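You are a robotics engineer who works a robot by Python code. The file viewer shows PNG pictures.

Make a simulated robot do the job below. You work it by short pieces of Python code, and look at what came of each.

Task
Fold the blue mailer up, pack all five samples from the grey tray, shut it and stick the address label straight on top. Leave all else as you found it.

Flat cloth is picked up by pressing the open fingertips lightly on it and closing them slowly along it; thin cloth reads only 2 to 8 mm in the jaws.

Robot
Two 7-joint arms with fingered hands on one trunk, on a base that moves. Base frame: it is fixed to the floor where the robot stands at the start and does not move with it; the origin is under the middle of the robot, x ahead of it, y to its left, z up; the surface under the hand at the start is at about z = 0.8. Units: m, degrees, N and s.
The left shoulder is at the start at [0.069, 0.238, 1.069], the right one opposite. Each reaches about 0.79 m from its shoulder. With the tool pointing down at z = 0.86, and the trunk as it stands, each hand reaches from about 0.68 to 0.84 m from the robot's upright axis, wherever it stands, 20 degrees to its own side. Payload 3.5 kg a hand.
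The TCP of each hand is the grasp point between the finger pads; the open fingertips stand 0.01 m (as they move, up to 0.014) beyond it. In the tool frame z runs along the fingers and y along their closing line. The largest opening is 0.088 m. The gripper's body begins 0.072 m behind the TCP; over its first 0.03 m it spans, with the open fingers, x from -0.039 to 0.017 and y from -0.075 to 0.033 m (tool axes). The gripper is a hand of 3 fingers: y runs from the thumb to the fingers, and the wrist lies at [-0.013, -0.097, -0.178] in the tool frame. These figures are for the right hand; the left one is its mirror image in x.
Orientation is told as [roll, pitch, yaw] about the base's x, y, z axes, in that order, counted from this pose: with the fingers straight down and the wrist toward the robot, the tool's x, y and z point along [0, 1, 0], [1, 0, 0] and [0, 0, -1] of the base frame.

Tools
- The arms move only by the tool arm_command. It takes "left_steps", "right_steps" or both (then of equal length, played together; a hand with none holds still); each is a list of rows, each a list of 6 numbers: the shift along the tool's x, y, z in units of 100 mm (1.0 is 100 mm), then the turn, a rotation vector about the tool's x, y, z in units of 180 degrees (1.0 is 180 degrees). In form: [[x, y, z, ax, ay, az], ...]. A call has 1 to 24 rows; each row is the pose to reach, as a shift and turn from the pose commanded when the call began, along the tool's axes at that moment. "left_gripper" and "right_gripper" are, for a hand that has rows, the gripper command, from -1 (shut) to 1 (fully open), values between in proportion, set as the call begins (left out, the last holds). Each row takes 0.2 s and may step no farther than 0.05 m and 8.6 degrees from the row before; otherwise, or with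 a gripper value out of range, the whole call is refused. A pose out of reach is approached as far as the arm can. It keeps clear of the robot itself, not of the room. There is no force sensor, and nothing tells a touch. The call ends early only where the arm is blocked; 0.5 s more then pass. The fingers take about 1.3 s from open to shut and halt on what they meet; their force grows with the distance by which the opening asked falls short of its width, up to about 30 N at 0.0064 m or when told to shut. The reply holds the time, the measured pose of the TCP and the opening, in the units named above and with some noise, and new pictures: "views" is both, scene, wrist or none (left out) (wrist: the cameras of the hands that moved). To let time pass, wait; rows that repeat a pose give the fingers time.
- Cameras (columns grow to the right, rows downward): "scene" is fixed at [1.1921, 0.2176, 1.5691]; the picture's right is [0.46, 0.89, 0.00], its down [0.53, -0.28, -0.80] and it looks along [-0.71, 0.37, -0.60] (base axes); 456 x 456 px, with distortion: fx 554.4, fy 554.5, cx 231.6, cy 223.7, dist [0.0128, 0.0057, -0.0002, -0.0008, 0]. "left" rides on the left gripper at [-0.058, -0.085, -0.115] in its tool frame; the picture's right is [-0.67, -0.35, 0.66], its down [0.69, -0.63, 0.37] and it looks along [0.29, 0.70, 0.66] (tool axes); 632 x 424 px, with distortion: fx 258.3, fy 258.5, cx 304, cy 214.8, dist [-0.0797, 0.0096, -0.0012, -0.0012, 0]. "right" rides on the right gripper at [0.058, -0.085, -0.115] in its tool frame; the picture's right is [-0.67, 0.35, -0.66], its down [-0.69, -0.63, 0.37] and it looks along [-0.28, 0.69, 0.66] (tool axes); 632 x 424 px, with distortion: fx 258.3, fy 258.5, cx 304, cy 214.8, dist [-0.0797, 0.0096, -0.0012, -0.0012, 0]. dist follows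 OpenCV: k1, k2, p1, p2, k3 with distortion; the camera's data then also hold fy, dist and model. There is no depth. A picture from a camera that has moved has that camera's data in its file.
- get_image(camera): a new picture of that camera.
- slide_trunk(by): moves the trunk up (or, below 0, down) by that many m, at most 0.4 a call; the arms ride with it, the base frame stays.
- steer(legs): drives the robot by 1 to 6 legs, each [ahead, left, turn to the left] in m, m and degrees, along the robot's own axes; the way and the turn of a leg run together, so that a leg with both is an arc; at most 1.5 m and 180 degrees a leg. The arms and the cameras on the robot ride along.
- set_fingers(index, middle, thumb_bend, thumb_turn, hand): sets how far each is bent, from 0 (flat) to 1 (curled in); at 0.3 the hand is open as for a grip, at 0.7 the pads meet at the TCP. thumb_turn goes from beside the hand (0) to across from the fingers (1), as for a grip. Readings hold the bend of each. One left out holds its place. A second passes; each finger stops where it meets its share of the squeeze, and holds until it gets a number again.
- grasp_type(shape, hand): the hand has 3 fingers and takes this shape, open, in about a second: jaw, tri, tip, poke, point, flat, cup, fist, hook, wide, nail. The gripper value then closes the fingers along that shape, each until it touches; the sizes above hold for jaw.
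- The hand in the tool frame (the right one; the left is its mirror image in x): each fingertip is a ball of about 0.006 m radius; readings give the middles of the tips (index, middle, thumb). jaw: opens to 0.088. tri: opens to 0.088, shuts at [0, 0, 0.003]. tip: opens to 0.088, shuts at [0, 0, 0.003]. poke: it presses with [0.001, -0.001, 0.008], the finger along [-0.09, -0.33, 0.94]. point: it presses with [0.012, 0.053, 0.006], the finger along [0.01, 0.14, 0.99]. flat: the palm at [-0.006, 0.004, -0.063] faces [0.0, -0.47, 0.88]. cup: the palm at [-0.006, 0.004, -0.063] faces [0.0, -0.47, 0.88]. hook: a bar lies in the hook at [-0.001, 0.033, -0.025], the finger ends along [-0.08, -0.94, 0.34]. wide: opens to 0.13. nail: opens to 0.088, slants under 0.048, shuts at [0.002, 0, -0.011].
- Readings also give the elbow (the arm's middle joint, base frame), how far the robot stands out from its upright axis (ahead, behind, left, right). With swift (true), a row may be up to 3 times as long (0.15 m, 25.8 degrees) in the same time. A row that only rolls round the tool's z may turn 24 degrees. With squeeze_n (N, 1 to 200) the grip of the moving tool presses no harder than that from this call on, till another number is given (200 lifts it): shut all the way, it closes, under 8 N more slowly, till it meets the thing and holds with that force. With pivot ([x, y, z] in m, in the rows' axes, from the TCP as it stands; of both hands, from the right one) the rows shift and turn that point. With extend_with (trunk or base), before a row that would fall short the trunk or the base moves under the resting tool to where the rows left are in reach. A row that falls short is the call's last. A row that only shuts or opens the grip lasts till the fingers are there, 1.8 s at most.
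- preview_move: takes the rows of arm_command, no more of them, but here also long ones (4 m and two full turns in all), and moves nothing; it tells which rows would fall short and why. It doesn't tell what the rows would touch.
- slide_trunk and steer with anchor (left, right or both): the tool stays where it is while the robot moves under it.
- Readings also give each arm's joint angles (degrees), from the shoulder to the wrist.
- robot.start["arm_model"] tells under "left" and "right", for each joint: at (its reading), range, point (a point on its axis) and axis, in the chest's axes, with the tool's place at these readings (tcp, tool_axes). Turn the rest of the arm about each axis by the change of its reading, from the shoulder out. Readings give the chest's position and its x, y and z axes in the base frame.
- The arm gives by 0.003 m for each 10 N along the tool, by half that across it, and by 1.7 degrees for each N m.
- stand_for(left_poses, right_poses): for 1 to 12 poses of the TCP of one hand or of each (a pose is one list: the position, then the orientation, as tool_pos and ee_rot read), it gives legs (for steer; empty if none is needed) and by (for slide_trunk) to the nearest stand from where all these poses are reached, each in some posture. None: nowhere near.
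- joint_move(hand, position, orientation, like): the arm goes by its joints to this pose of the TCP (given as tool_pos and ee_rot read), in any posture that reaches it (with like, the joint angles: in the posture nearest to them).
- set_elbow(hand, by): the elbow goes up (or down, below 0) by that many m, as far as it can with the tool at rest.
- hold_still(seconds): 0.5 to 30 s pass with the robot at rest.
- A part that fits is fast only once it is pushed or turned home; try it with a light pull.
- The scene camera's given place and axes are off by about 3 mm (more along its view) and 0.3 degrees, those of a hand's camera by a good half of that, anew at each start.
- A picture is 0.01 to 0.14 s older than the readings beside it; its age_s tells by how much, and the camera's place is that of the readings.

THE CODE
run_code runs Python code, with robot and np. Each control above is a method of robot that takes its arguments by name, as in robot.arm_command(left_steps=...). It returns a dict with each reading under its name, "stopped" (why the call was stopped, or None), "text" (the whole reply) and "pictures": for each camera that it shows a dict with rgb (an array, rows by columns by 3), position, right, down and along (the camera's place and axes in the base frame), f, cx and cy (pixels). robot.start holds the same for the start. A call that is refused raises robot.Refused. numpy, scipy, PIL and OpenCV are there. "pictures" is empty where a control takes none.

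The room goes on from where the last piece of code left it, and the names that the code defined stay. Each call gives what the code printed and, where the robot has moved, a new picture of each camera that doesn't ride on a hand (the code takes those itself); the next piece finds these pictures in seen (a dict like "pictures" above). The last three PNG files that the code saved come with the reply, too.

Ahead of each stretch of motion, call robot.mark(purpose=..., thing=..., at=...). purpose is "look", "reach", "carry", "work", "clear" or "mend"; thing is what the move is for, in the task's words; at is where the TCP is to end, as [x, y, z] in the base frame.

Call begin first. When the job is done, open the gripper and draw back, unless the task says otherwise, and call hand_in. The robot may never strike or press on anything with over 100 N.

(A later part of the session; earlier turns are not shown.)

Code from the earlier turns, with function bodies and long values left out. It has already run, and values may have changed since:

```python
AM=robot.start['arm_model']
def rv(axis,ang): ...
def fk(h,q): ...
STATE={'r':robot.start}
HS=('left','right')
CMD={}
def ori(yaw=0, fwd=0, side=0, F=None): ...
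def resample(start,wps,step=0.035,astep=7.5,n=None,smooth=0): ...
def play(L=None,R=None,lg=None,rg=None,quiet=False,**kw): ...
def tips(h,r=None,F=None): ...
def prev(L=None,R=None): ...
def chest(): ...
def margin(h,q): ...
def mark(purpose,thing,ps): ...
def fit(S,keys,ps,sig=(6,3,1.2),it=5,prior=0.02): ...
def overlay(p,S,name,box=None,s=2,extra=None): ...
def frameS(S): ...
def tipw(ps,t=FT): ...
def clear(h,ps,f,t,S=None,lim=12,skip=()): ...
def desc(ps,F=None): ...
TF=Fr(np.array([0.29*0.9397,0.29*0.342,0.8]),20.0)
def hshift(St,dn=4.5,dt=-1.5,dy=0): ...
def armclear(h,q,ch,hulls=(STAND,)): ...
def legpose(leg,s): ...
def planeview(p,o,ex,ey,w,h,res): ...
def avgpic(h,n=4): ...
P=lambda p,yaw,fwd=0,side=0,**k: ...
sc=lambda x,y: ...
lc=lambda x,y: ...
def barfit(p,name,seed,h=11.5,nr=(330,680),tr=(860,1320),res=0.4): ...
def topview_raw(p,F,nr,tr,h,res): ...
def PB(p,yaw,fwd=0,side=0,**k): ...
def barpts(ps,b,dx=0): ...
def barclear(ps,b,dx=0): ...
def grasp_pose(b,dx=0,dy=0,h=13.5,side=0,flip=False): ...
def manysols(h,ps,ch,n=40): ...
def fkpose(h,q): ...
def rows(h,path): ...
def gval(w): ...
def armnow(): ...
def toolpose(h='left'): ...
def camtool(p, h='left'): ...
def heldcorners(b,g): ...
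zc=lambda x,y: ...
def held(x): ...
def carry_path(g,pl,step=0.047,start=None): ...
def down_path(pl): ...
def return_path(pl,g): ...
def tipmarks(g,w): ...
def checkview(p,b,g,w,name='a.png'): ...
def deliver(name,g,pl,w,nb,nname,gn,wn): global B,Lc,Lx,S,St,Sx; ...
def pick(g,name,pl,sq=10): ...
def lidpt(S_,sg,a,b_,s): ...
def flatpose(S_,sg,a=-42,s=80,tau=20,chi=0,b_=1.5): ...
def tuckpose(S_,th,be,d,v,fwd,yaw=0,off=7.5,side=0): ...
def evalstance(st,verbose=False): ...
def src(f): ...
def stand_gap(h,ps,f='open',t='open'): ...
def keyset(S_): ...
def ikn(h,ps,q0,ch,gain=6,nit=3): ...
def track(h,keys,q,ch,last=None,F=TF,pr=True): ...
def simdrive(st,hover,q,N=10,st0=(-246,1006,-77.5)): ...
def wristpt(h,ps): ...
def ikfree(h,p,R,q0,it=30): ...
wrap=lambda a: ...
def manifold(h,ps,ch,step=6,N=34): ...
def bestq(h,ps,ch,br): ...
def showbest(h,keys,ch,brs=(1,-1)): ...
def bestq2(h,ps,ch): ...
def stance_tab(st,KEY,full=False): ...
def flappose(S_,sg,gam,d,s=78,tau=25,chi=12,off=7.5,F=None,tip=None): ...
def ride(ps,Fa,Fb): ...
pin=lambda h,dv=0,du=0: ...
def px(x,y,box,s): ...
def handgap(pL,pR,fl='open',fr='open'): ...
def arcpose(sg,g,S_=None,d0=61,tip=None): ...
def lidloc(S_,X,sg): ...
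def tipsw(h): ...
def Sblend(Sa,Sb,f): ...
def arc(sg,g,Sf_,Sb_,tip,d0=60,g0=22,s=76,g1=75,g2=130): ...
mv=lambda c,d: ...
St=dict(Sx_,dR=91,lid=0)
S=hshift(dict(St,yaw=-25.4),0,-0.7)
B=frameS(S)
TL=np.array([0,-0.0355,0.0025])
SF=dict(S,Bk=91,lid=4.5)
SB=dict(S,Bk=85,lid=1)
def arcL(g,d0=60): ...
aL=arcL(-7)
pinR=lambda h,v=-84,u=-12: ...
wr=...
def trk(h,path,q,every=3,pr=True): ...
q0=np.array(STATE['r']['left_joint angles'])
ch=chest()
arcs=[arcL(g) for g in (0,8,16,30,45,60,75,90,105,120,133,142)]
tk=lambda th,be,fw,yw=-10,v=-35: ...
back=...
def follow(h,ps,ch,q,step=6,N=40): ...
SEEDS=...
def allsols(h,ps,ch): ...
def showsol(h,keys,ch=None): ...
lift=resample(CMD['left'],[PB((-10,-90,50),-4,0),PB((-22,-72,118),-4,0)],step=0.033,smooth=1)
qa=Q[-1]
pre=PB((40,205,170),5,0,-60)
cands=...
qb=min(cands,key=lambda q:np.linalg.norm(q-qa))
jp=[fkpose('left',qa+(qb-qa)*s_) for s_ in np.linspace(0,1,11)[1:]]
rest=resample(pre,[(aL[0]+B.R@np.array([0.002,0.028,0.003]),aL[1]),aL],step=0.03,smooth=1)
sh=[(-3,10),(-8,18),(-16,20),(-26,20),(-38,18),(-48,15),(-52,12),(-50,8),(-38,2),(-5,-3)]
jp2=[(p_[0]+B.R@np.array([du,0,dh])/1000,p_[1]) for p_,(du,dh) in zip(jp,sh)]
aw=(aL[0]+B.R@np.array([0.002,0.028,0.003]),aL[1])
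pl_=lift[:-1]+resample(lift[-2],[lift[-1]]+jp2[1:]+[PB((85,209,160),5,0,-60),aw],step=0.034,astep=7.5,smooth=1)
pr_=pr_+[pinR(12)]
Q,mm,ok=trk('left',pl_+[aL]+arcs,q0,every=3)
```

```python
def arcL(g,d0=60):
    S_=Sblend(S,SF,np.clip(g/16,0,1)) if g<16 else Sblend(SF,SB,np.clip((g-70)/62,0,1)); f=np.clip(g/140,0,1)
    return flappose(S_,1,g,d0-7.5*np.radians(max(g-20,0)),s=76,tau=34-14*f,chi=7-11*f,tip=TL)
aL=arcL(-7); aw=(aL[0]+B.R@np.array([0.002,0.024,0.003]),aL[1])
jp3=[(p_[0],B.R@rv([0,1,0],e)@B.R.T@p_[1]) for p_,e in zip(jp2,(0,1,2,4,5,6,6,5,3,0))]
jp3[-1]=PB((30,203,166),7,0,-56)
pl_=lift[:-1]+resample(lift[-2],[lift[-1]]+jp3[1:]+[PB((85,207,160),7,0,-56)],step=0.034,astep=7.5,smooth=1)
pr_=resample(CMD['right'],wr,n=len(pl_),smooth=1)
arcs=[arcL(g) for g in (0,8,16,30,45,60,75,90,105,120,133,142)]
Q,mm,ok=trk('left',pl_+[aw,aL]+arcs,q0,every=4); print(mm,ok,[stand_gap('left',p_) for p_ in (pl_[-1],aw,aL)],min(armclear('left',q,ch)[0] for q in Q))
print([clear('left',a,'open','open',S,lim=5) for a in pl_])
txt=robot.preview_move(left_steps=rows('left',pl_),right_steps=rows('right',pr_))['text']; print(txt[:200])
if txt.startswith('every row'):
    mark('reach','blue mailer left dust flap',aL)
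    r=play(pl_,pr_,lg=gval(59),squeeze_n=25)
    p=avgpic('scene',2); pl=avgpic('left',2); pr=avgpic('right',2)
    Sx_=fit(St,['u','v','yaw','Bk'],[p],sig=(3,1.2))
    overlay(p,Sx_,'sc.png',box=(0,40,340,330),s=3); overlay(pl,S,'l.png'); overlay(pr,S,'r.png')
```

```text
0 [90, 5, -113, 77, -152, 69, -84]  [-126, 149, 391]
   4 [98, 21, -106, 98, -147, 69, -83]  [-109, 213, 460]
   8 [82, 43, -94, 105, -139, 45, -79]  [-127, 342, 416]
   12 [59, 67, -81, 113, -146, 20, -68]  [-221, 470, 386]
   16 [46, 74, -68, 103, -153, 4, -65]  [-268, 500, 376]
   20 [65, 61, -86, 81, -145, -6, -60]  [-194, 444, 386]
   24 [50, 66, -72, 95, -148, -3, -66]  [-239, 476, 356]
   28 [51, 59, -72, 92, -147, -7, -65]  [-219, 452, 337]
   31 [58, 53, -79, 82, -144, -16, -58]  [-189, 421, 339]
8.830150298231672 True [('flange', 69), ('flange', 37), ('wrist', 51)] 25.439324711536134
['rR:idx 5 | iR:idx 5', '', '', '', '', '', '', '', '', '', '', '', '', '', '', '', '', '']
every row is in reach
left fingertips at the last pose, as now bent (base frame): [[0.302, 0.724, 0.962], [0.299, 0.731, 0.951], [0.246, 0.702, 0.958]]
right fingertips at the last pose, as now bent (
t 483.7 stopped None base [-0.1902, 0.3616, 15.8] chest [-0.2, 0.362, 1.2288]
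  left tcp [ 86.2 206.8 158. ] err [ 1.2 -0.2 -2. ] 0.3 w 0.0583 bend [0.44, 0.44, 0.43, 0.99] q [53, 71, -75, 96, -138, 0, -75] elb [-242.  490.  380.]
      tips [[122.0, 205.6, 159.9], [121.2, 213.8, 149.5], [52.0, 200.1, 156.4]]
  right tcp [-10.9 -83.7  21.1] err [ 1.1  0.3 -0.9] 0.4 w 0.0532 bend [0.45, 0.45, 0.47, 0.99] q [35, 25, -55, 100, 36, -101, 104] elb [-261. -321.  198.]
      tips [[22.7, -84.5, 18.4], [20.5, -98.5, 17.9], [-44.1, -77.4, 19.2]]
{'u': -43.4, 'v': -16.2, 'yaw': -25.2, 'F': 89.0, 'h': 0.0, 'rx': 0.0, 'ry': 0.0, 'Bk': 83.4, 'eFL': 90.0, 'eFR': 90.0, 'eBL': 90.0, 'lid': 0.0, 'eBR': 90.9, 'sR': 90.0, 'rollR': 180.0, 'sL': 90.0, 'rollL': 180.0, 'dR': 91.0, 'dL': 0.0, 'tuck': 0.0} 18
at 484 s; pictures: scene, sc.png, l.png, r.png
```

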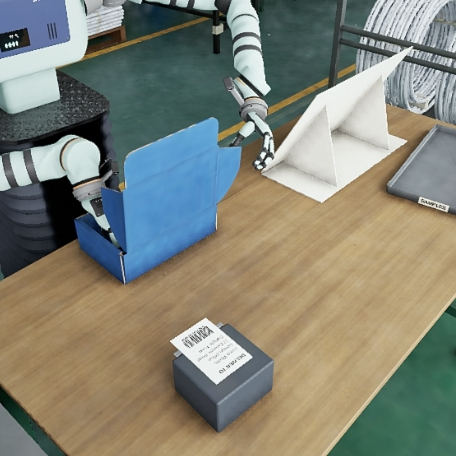

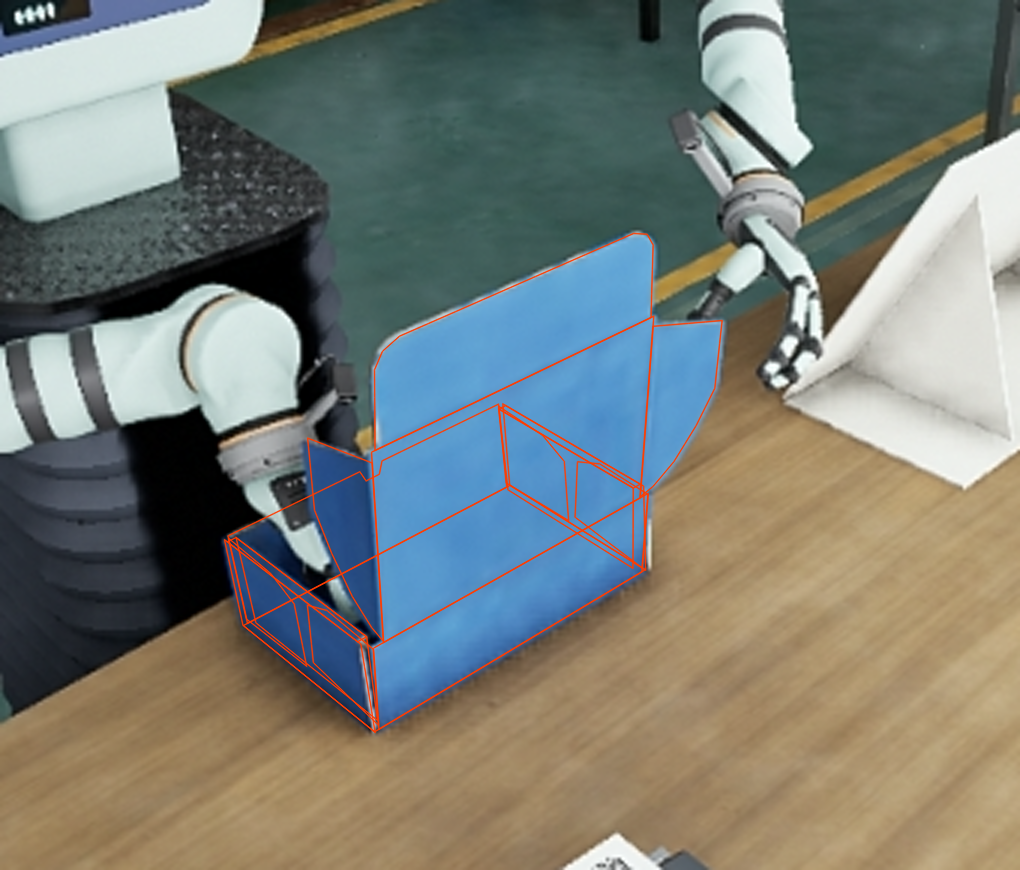

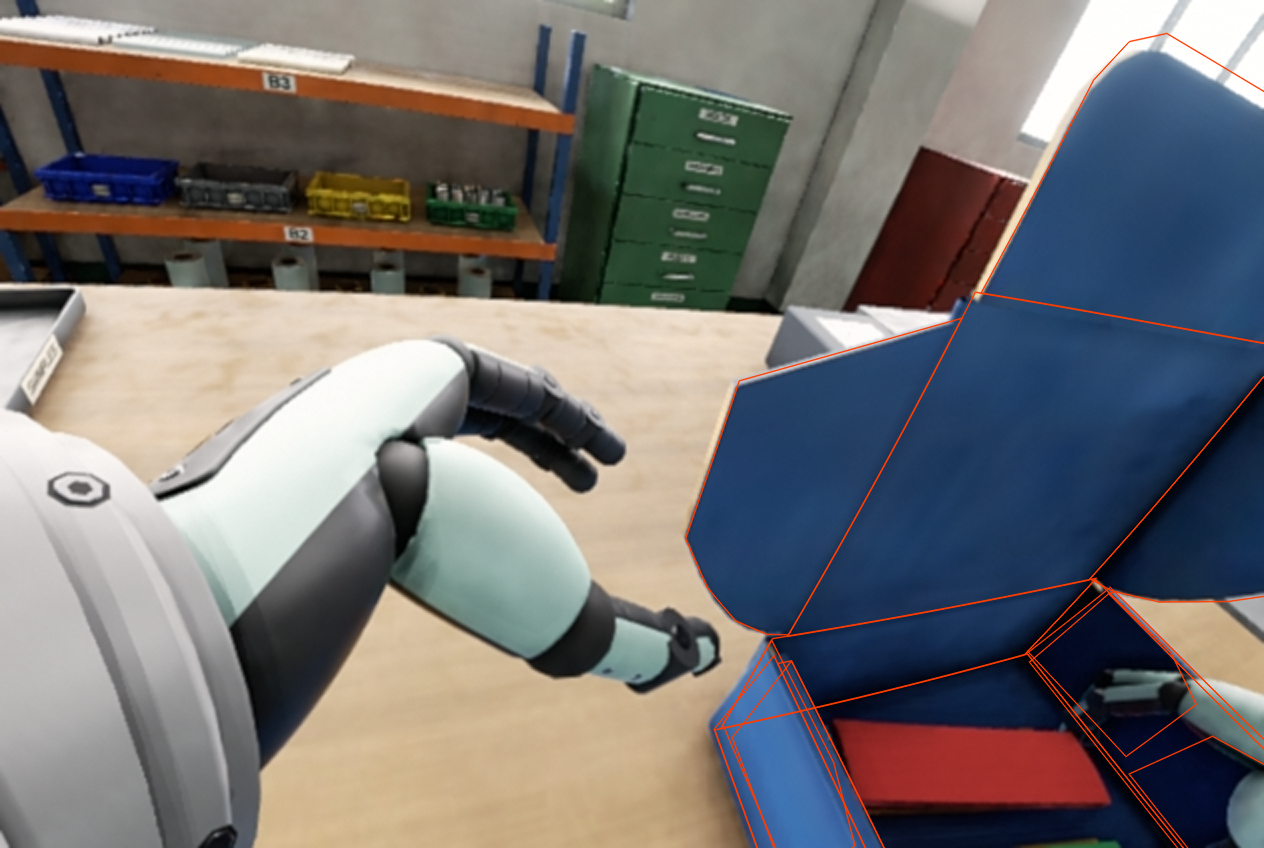

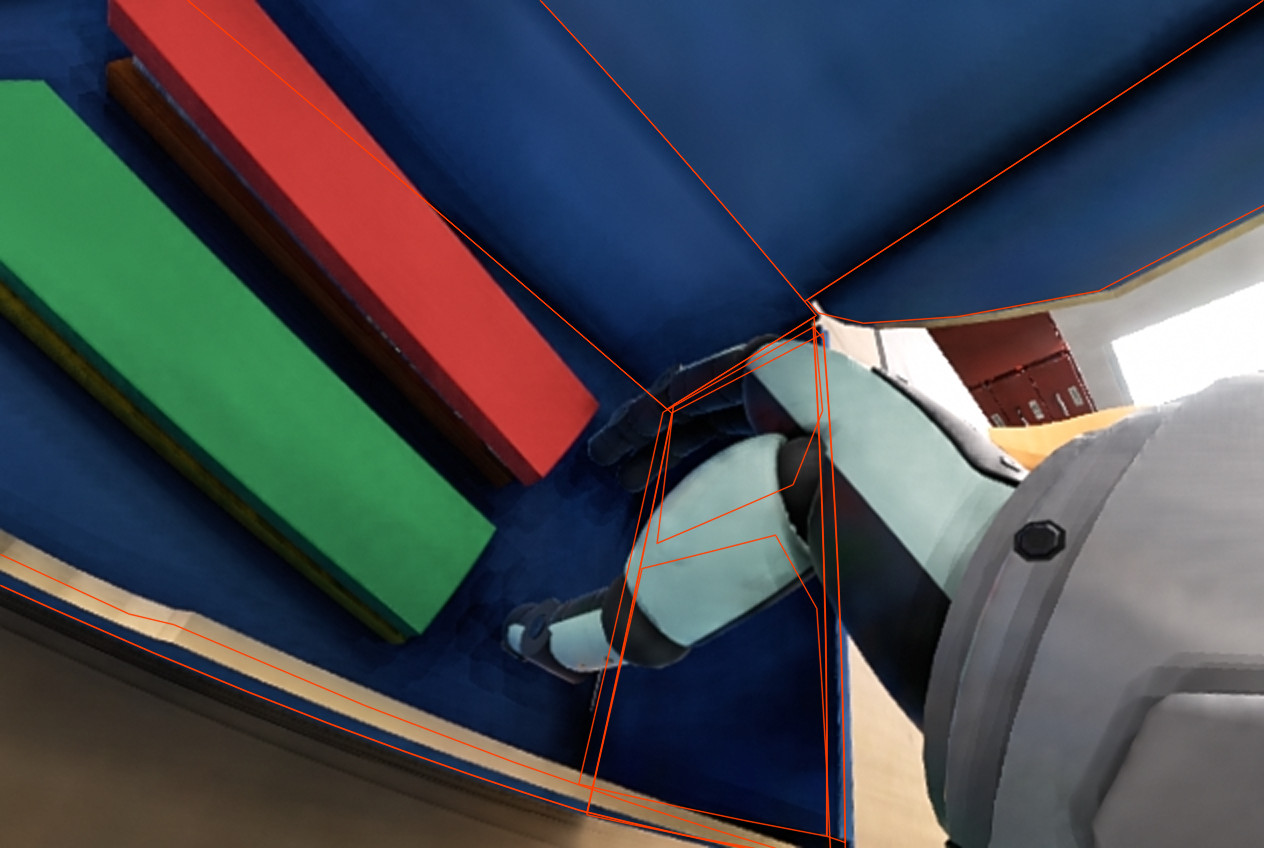

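```python
print(STATE['r']['left_fingertips'])
TL=np.array(STATE['r']['left_fingertips'][2]); aL=arcL(-7); aw=(aL[0]+B.R@np.array([0.002,0.022,0.003]),aL[1])
app=resample(CMD['left'],[aw,aL],step=0.024,smooth=1)
a1=[arcL(g) for g in (0,4,8,12,16,25,35,45,55,65,75,85)]
pr_=[pinR(15),pinR(10),pinR(6),pinR(3)]
print([tipw(p_,TL).round().tolist() for p_ in app+a1]); print(min(handgap(p_,pinR(12))[2] for p_ in a1+[arcL(142)]))
txt=robot.preview_move(left_steps=rows('left',app+a1))['text']; print(txt[:100])
if txt.startswith('every row'):
    mark('work','blue mailer left dust flap',arcL(142))
    r=play(app+a1,pr_,squeeze_n=22)
    p=avgpic('scene',2); pl=avgpic('left',2); pr=avgpic('right',2)
    Sx_=fit(dict(St,Bk=90,lid=4,dL=85),['u','v','yaw','Bk','lid'],[p],sig=(3,1.2)); Sq=hshift(Sx_,0,-0.7)
    print([lidloc(Sq,x,1).round(1) for x in tipsw('left')])
    overlay(p,Sx_,'sc.png',box=(0,40,340,330),s=3); overlay(pl,Sq,'l.png'); overlay(pr,Sq,'r.png')
```

```text
[[-0.0047, 0.0354, 0.0036], [0.0086, 0.0356, 0.0025], [0.0, -0.0348, 0.0028]]
[[72.0, 198.0, 157.0], [92.0, 196.0, 156.0], [107.0, 189.0, 154.0], [110.0, 172.0, 152.0], [103.0, 173.0, 153.0], [92.0, 174.0, 154.0], [82.0, 174.0, 154.0], [71.0, 174.0, 154.0], [61.0, 173.0, 153.0], [52.0, 170.0, 152.0], [43.0, 165.0, 152.0], [36.0, 159.0, 151.0], [29.0, 151.0, 150.0], [25.0, 143.0, 150.0], [23.0, 134.0, 150.0], [25.0, 125.0, 152.0]]
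145
every row is in reach
left fingertips at the last pose, as now bent (base frame): [[0.308, 0.64, 0.9
t 487.4 stopped None base [-0.1902, 0.3616, 15.8] chest [-0.203, 0.3618, 1.2281]
  left tcp [ 60.3 128.4 153.4] err [0.7 0.2 0.6] 0.3 w 0.0583 bend [0.44, 0.43, 0.44, 0.99] q [48, 62, -70, 97, -137, -3, -78] elb [-232.  468.  335.]
      tips [[94.3, 123.0, 156.4], [94.7, 128.6, 143.9], [23.5, 126.4, 152.7]]
  right tcp [-10.8 -82.8  13.1] err [ 1.2  1.2 10.1] 0.4 w 0.0487 bend [0.48, 0.48, 0.49, 1.0] q [35, 25, -56, 98, 34, -98, 103] elb [-260. -322.  197.]
      tips [[20.1, -82.9, 10.7], [17.8, -97.6, 10.6], [-41.3, -78.5, 11.4]]
{'u': -38.6, 'v': -21.8, 'yaw': -30.1, 'F': 89.0, 'h': 0.0, 'rx': 0.0, 'ry': 0.0, 'Bk': 80.1, 'eFL': 90.0, 'eFR': 90.0, 'eBL': 90.0, 'lid': 18.1, 'eBR': 90.9, 'sR': 90.0, 'rollR': 180.0, 'sL': 90.0, 'rollL': 180.0, 'dR': 91.0, 'dL': 85.0, 'tuck': 0.0} 186
[array([20. ,  3.6, 80.4]), array([25.5,  5.5, 68. ]), array([17.5, 74.3, 86.8])]
at 487 s; pictures: scene, sc.png, l.png, r.png
```

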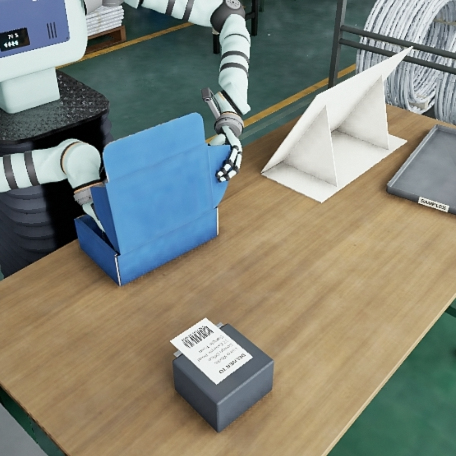

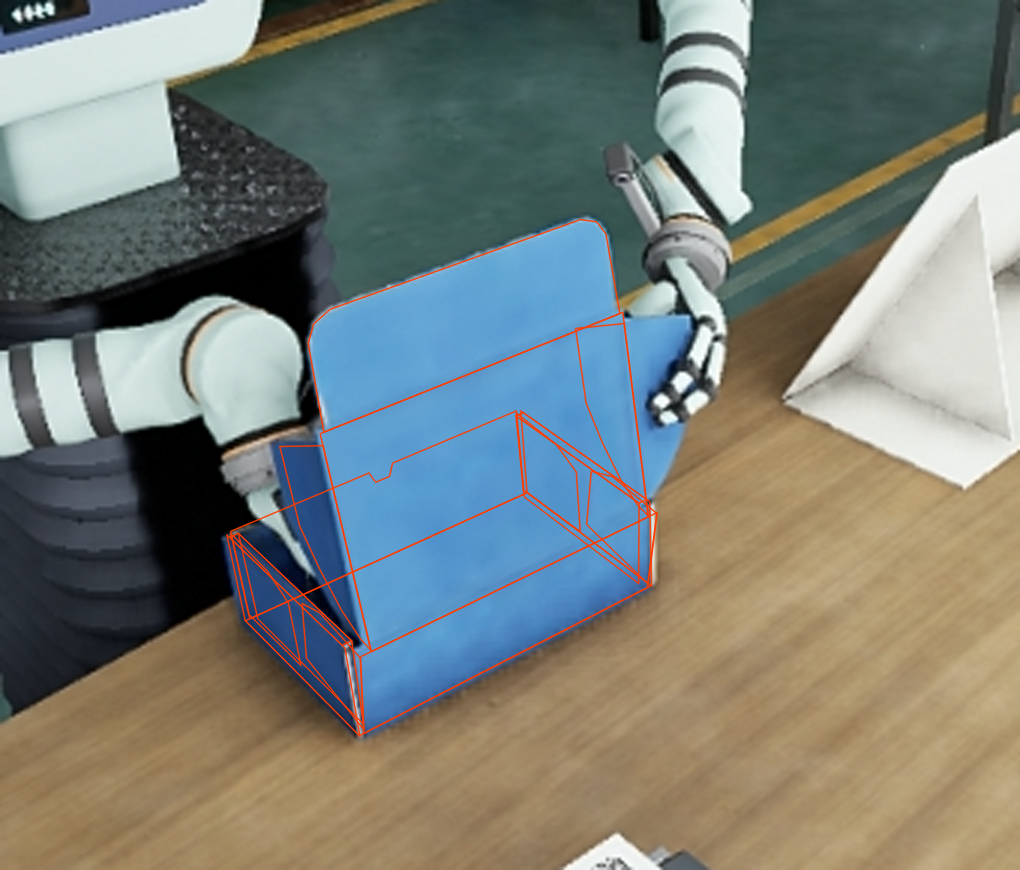

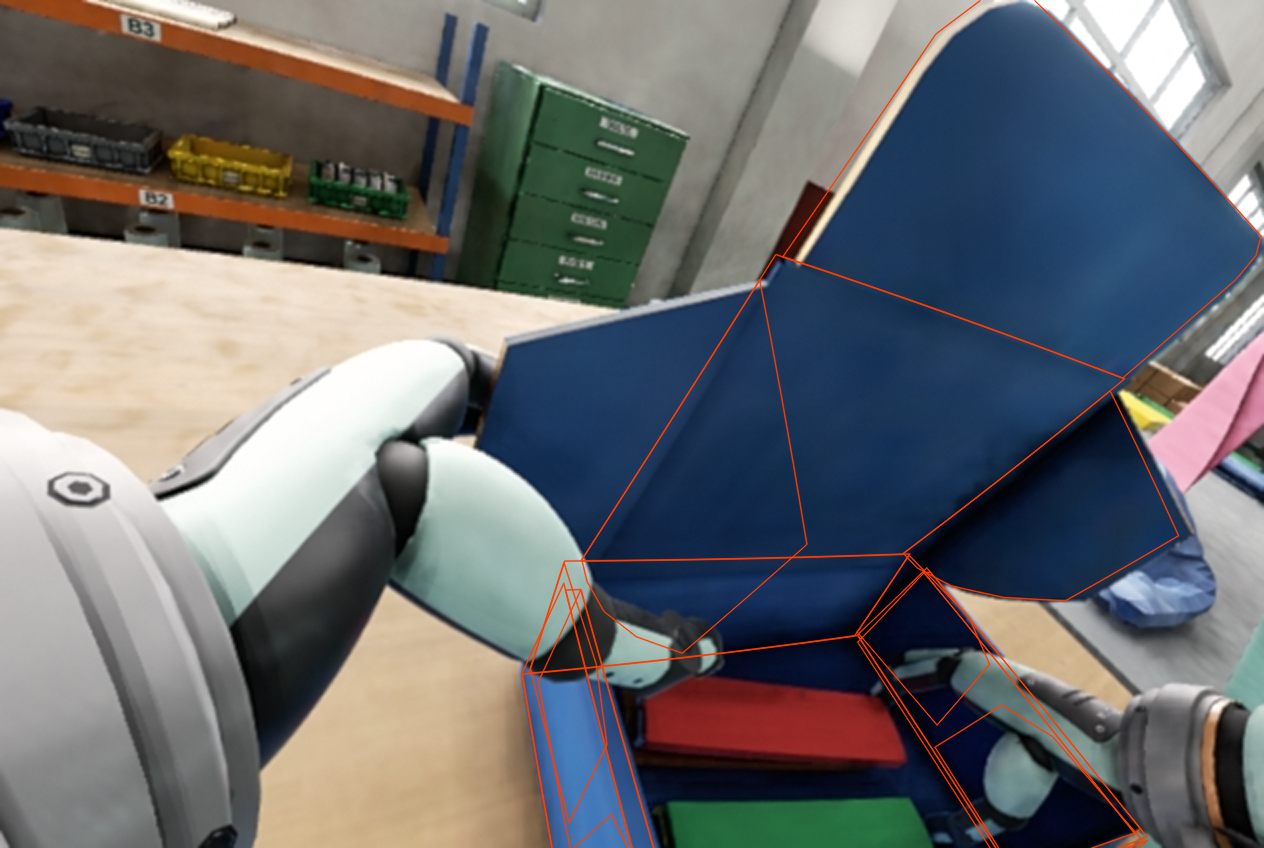

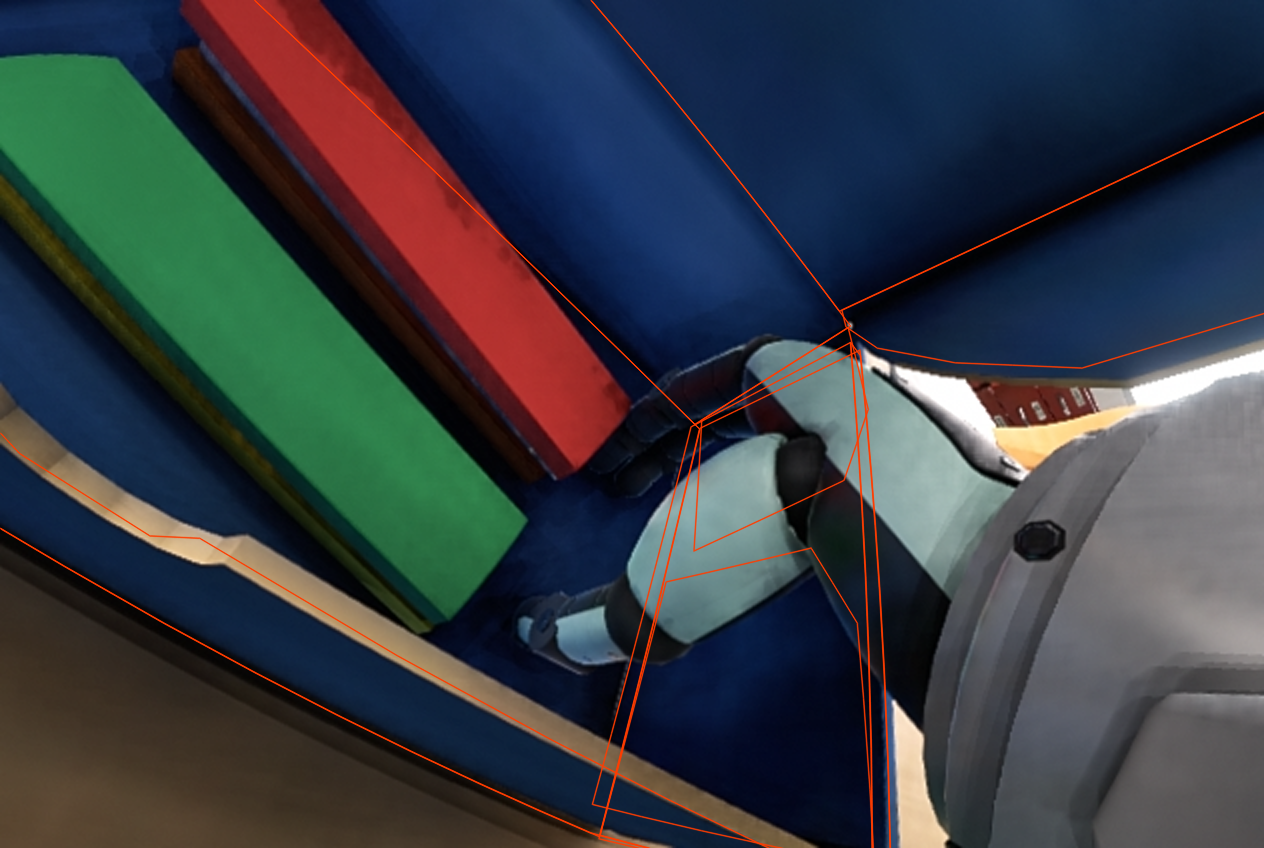

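```python
p=avgpic('scene',3)
Sx_=fit(dict(Sx_,Bk=88,lid=8,dL=5,dR=88),['u','v','yaw','Bk','lid','dL','dR'],[p],sig=(5,3,1.2)); Sq=hshift(Sx_,0,-0.7)
print(np.round(TF.l(frameS(Sq).o)*1000,1),frameS(Sq).yaw-TF.yaw,[lidloc(Sq,x,1).round(1) for x in tipsw('left')])
print(tips('right',F=frameS(Sq)).round(1))
overlay(p,Sx_,'sc.png',box=(40,60,280,310),s=4); overlay(pl,Sq,'l.png'); overlay(pr,Sq,'r.png')
```

```text
{'u': -38.5, 'v': -23.4, 'yaw': -29.4, 'F': 89.0, 'h': 0.0, 'rx': 0.0, 'ry': 0.0, 'Bk': 88.8, 'eFL': 90.0, 'eFR': 90.0, 'eBL': 90.0, 'lid': 6.2, 'eBR': 90.9, 'sR': 90.0, 'rollR': 180.0, 'sL': 90.0, 'rollL': 180.0, 'dR': 88.0, 'dL': 8.4, 'tuck': 0.0} 8
[125.3 372.1   0. ] -6.438020231091464 [array([20.4, -3.9, 77.9]), array([26. , -2.8, 65.4]), array([18.8, 67.1, 80.3])]
[[ 18.3 -76.8  10.7]
 [ 17.  -91.6  10.6]
 [-43.3 -76.7  11.4]]
at 487 s; pictures: sc.png, l.png, r.png
```

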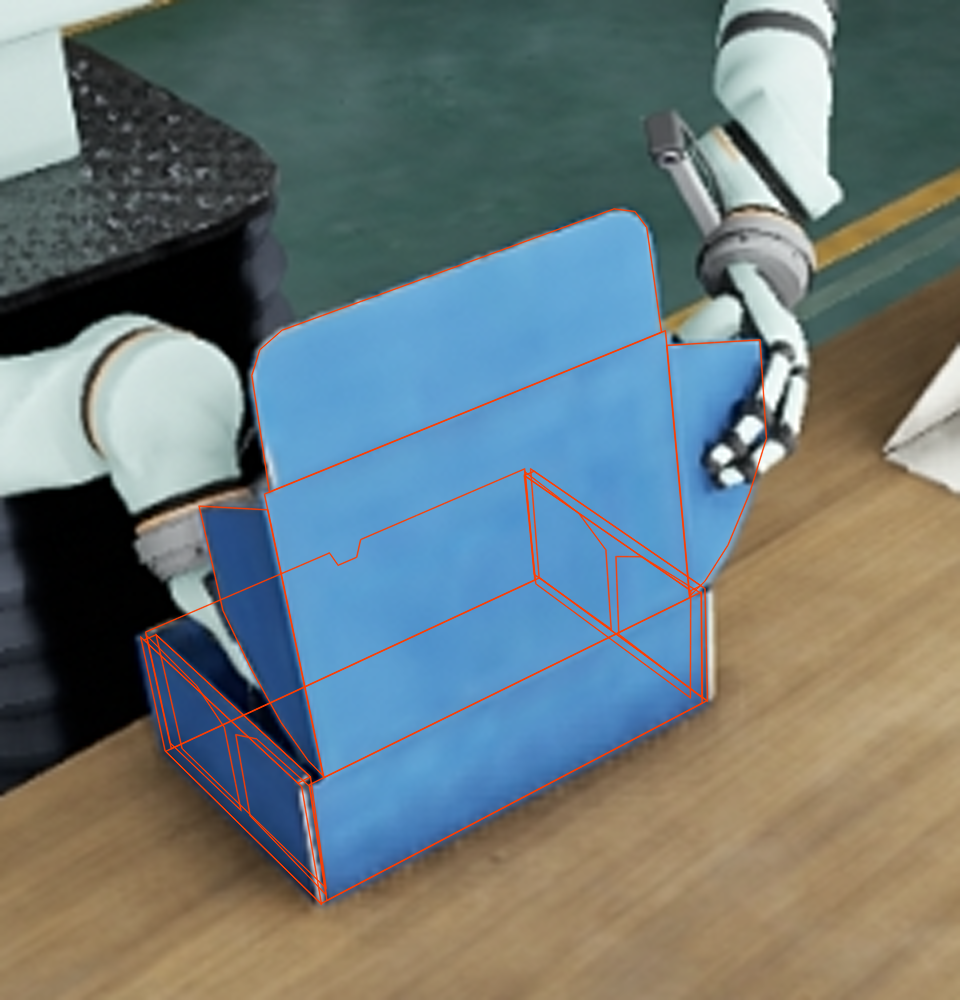

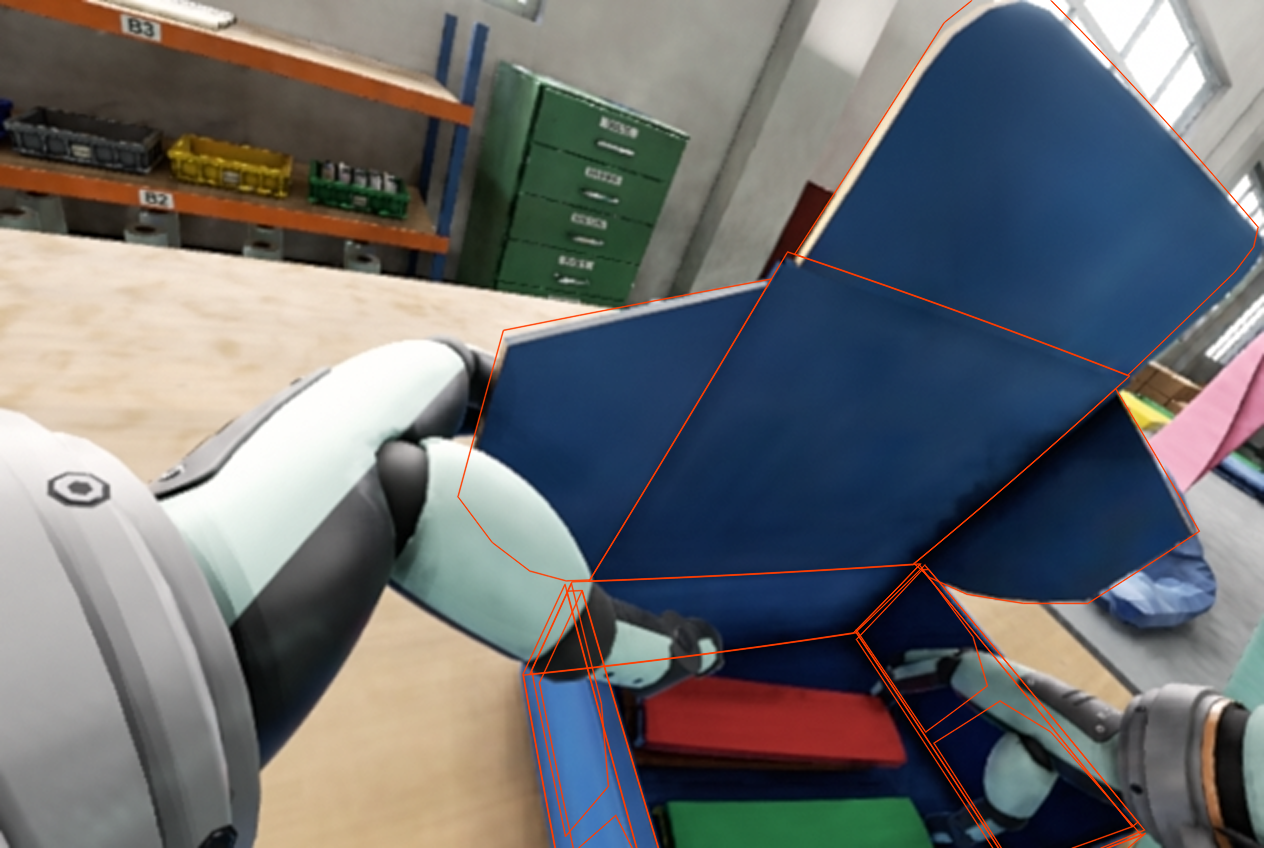

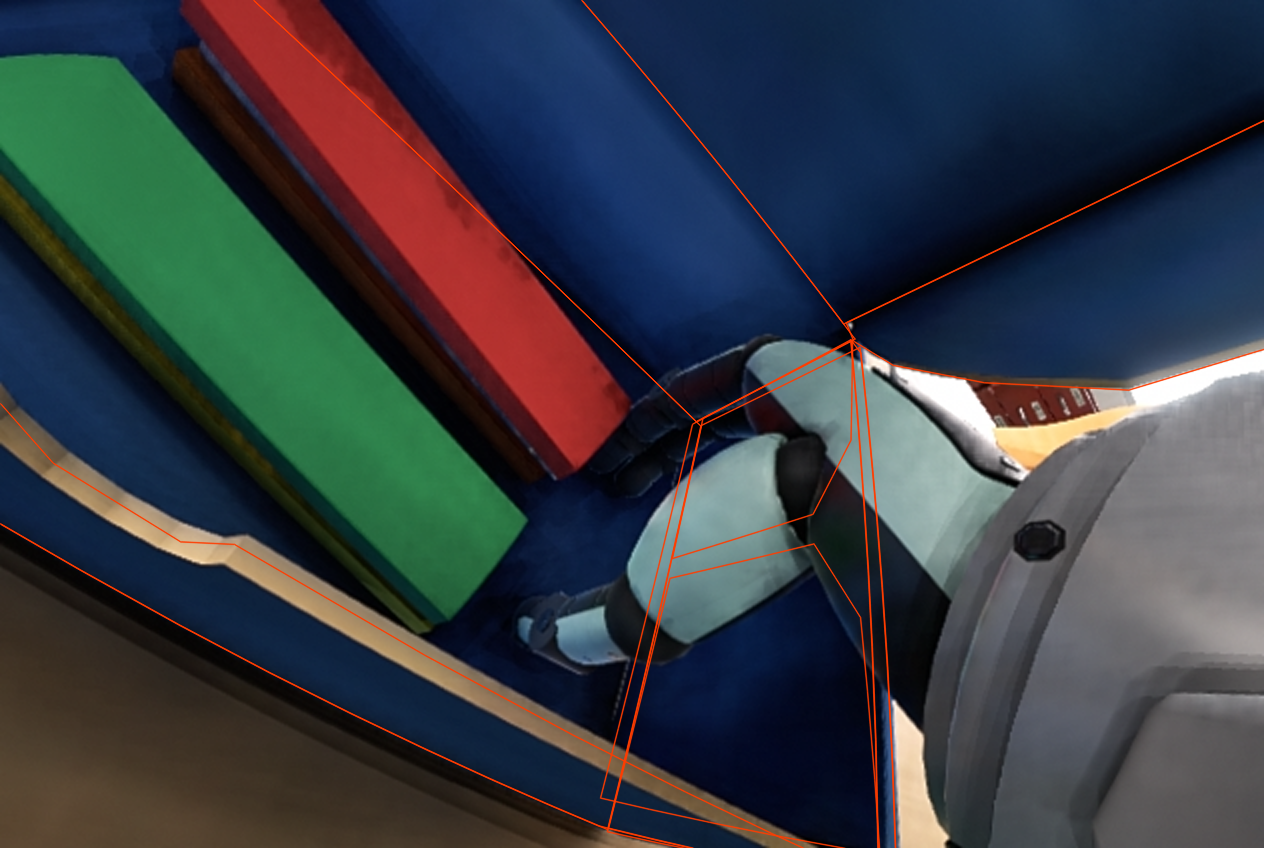

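```python
St=dict(Sx_,Bk=83.8,lid=0.5,dL=3,dR=90); S=hshift(St,0.5,-0.7); B=frameS(S)
SF=dict(S,Bk=91,lid=4.5); SB=dict(S,Bk=85,lid=1)
def arcL(g,d0=59):
    S_=Sblend(S,SF,np.clip((g-3)/15,0,1)) if g<18 else Sblend(SF,SB,np.clip((g-70)/62,0,1)); f=np.clip(g/140,0,1)
    return flappose(S_,1,g,d0-7.5*np.radians(max(g-22,0)),s=76,tau=38-18*f,chi=10-14*f,tip=TL)
def abpose(a,b,s=76,tau=38,chi=10,S_=None):
    R=ori(chi,0,-(90-tau),B); return (lidpt(S_ or S,1,a,b,s)-R@TL,R)
print(lidloc(S,tipsw('left')[2],1).round(1))
way=[abpose(40,72,78,30,3),abpose(66,58,78,33,6),abpose(84,34,78,36,8),abpose(87,8,77),abpose(87,-10),abpose(84,-20),abpose(73,-21),abpose(61,-18),abpose(59,-10)]
for p_ in way: print(tipw(p_,TL).round(),stand_gap('left',p_),clear('left',p_,'open','open',dict(S),lim=4))
a1=[arcL(g) for g in (3,7,11,15,19,27,36,45)]
Q,mm,ok=trk('left',way+a1,np.array(STATE['r']['left_joint angles'])); print(mm,ok,[round(armclear('left',q,chest())[0]) for q in Q])
prev(way+a1)
```

```text
[18.7 87.9 66.2]
[ 23. 153. 163.] ('wrist', 91) dL:idx 1
[ 37. 180. 161.] ('flange', 77) 
[ 61. 198. 159.] ('flange', 57) 
[ 87. 200. 155.] ('flange', 50) 
[105. 201. 153.] ('wrist', 36) 
[115. 197. 152.] ('wrist', 31) 
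[116. 186. 152.] ('wrist', 38) dL:thtip 0
[113. 174. 152.] ('wrist', 49) dL:th -4,thtip -5
[105. 173. 153.] ('wrist', 55) dL:th -7,thtip -2
   0 [62, 65, -85, 93, -135, -8, -71]  [-252, 454, 386]
   3 [73, 62, -98, 80, -135, -8, -64]  [-222, 431, 414]
   6 [77, 55, -104, 71, -134, -12, -59]  [-196, 402, 413]
   9 [74, 57, -97, 77, -135, -6, -65]  [-208, 415, 406]
   12 [67, 62, -89, 86, -137, -3, -70]  [-232, 438, 394]
   15 [62, 64, -84, 90, -138, -4, -72]  [-247, 449, 381]
   16 [60, 64, -83, 91, -138, -5, -72]  [-250, 450, 377]
26.194204425136917 True [85, 66, 47, 38, 30, 28, 37, 48, 54, 55, 58, 61, 64, 67, 70, 74, 78]
every row is in reach
left fingertips at the last pose, as now bent (base frame): [[0.328, 0.673, 0.954], [0.327, 0.681, 0.943], [0.261, 0.654, 0.951]]
at 487 s; pictures: scene
```

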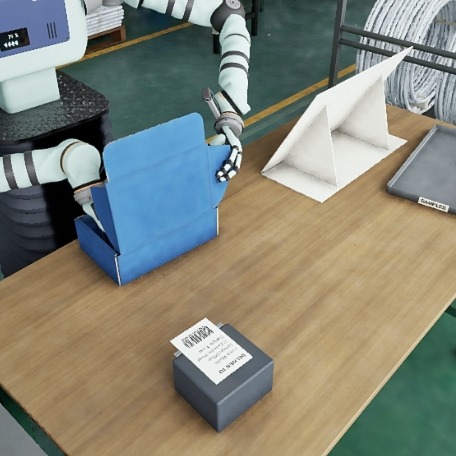

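```python
mark('mend','blue mailer left dust flap',way[-1])
r=play(way[:6])
p=avgpic('scene',2); pl=avgpic('left',2)
Sx_=fit(St,['u','v','yaw','Bk','lid','dL'],[p],sig=(3,1.2)); Sq=hshift(Sx_,0.5,-0.7)
print([lidloc(Sq,x,1).round(1) for x in tipsw('left')])
overlay(p,Sx_,'sc.png',box=(40,40,340,310),s=3); overlay(pl,Sq,'l.png')
```

```text
t 489.2 stopped None base [-0.1902, 0.3616, 15.8] chest [-0.2026, 0.3615, 1.2281]
  left tcp [149.1 205.2 154.1] err [ 0.5 -0.5  0.7] 0.1 w 0.0577 bend [0.44, 0.44, 0.44, 0.99] q [78, 56, -104, 72, -134, -13, -59] elb [-196.  410.  418.]
      tips [[183.7, 205.1, 155.8], [181.3, 214.1, 145.5], [115.7, 197.8, 153.4]]
  right tcp [-13.1 -79.2  13.1] err [ 1.1  1.  10.1] 0.2 w 0.0494 bend [0.48, 0.46, 0.48, 1.0] q [35, 25, -56, 98, 34, -98, 103] elb [-245. -336.  197.]
      tips [[17.7, -77.1, 10.6], [17.3, -90.6, 10.4], [-43.8, -77.1, 11.5]]
{'u': -38.7, 'v': -23.6, 'yaw': -29.5, 'F': 89.0, 'h': 0.0, 'rx': 0.0, 'ry': 0.0, 'Bk': 88.0, 'eFL': 90.0, 'eFR': 90.0, 'eBL': 90.0, 'lid': 0.6, 'eBR': 90.9, 'sR': 90.0, 'rollR': 180.0, 'sL': 90.0, 'rollL': 180.0, 'dR': 90.0, 'dL': 2.9, 'tuck': 0.0} 12
[array([ 92.2, -99.9,  79.7]), array([101.2, -97.7,  69.4]), array([ 84.8, -32. ,  75.7])]
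at 489 s; pictures: scene, sc.png, l.png
```

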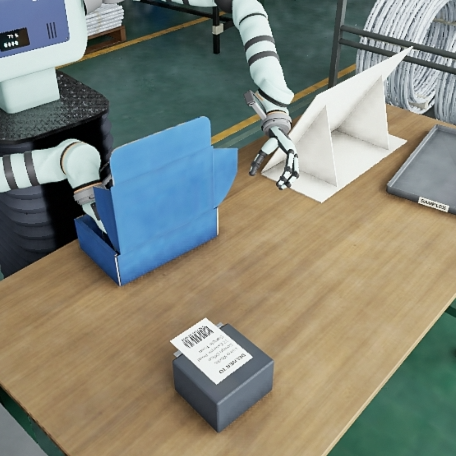

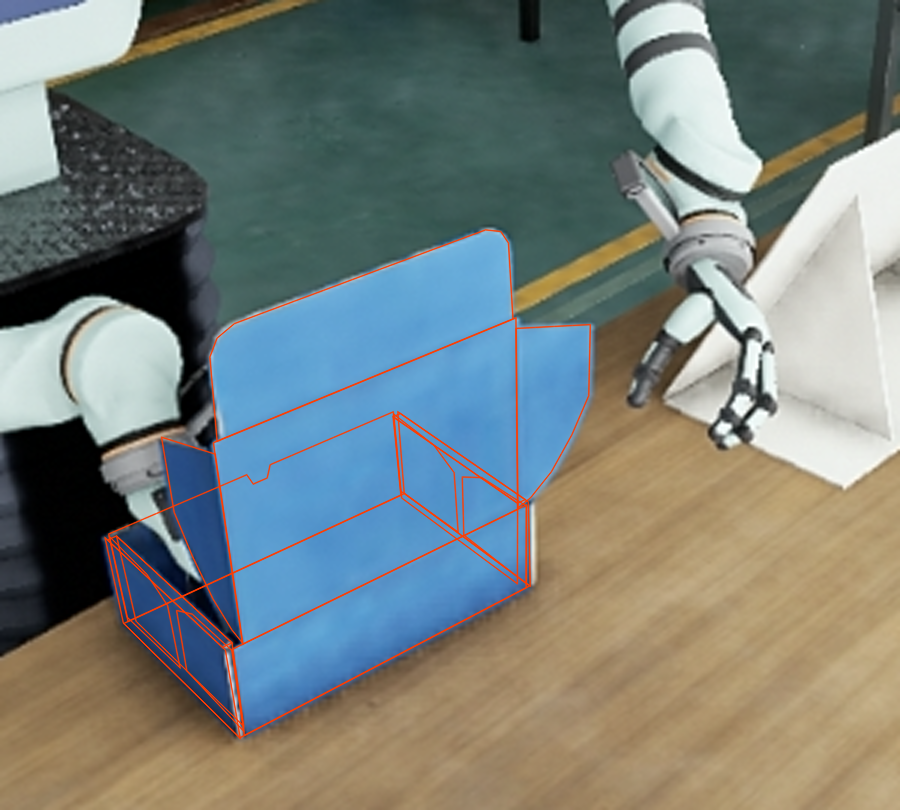

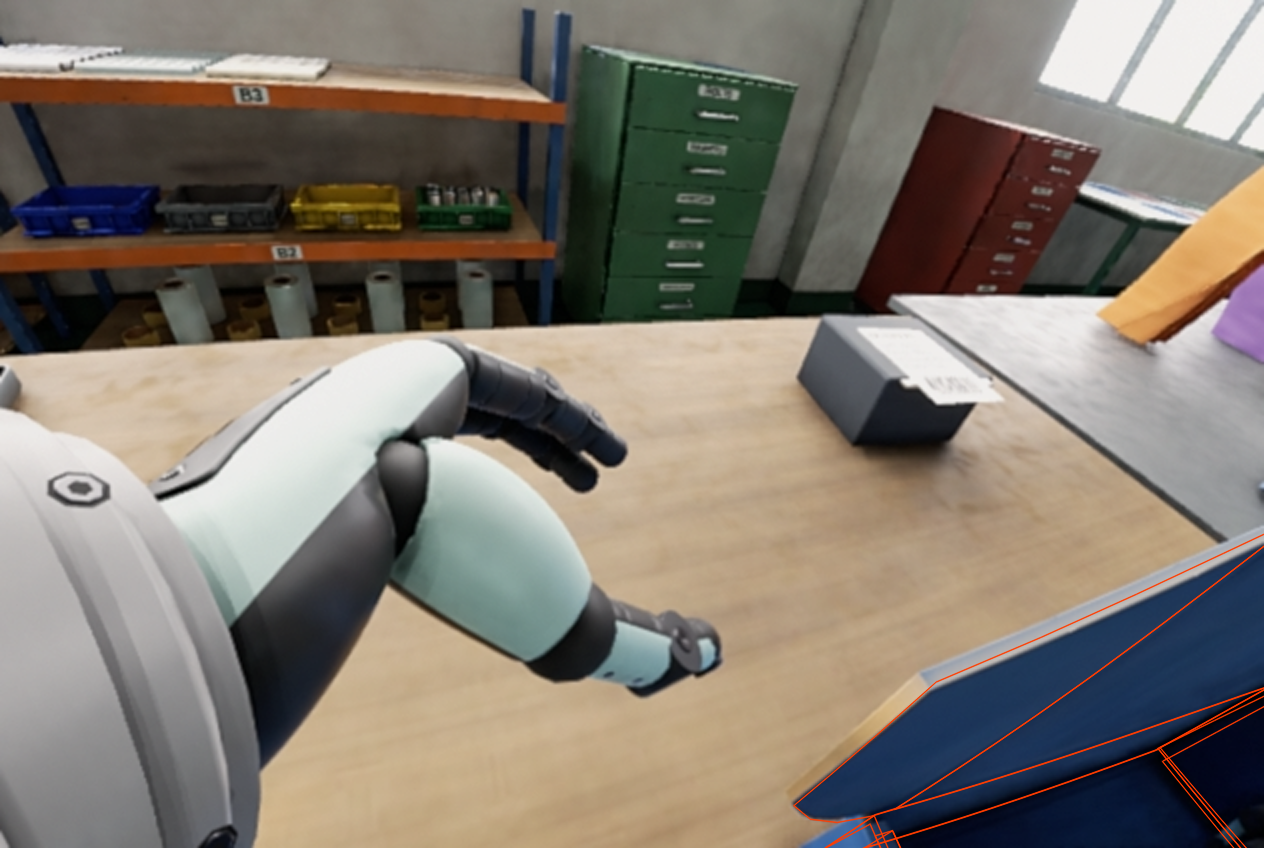

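```python
St=dict(Sx_); S=hshift(St,0.5,-0.2); B=frameS(S); SF=dict(S,Bk=91.5,lid=5); SB=dict(S,Bk=86.5,lid=0.5)
way=[abpose(72,-29),abpose(61,-23),abpose(58,-14)]
a1=[arcL(g,58.5) for g in (3,8,13,18,26,35,44,53)]
print([tipw(p_,TL).round().tolist() for p_ in way+a1])
mark('work','blue mailer left dust flap',arcL(142))
r=play(way+a1)
p=avgpic('scene',2); pl=avgpic('left',2)
Sx_=fit(dict(St,Bk=91,lid=5,dL=50),['u','v','yaw','Bk','lid','dL'],[p],sig=(3,1.2)); Sq=hshift(Sx_,0.5,-0.2)
print([lidloc(Sq,x,1).round(1) for x in tipsw('left')])
overlay(p,Sx_,'sc.png',box=(40,40,340,310),s=3); overlay(pl,Sq,'l.png')
```

```text
[[112.0, 186.0, 154.0], [106.0, 175.0, 154.0], [97.0, 172.0, 154.0], [88.0, 172.0, 154.0], [78.0, 172.0, 154.0], [68.0, 172.0, 154.0], [58.0, 171.0, 153.0], [50.0, 169.0, 152.0], [42.0, 164.0, 151.0], [35.0, 159.0, 150.0], [30.0, 152.0, 150.0]]
t 491.8 stopped None base [-0.1902, 0.3616, 15.8] chest [-0.2026, 0.3618, 1.2281]
  left tcp [ 64.8 159.2 150.1] err [ 0.6  1.7 -0.9] 0.4 w 0.0585 bend [0.44, 0.44, 0.43, 0.99] q [57, 64, -79, 93, -138, -4, -74] elb [-252.  454.  368.]
      tips [[99.1, 156.2, 152.6], [97.7, 164.1, 141.3], [28.8, 153.7, 148.4]]
  right tcp [-12.7 -79.4  13.1] err [ 1.2  1.  10.1] 0.2 w 0.0493 bend [0.48, 0.46, 0.48, 1.0] q [35, 25, -56, 98, 34, -98, 103] elb [-244. -336.  197.]
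      tips [[18.1, -77.2, 10.6], [17.7, -90.8, 10.4], [-43.5, -77.3, 11.5]]
{'u': -39.0, 'v': -23.4, 'yaw': -29.5, 'F': 89.0, 'h': 0.0, 'rx': 0.0, 'ry': 0.0, 'Bk': 90.2, 'eFL': 90.0, 'eFR': 90.0, 'eBL': 90.0, 'lid': 6.6, 'eBR': 90.9, 'sR': 90.0, 'rollR': 180.0, 'sL': 90.0, 'rollL': 180.0, 'dR': 90.0, 'dL': 53.1, 'tuck': 0.0} 8
[array([ 42.6, -29.3,  71.2]), array([ 50.5, -26.6,  60.1]), array([40.1, 41. , 75.3])]
at 492 s; pictures: scene, sc.png, l.png
```

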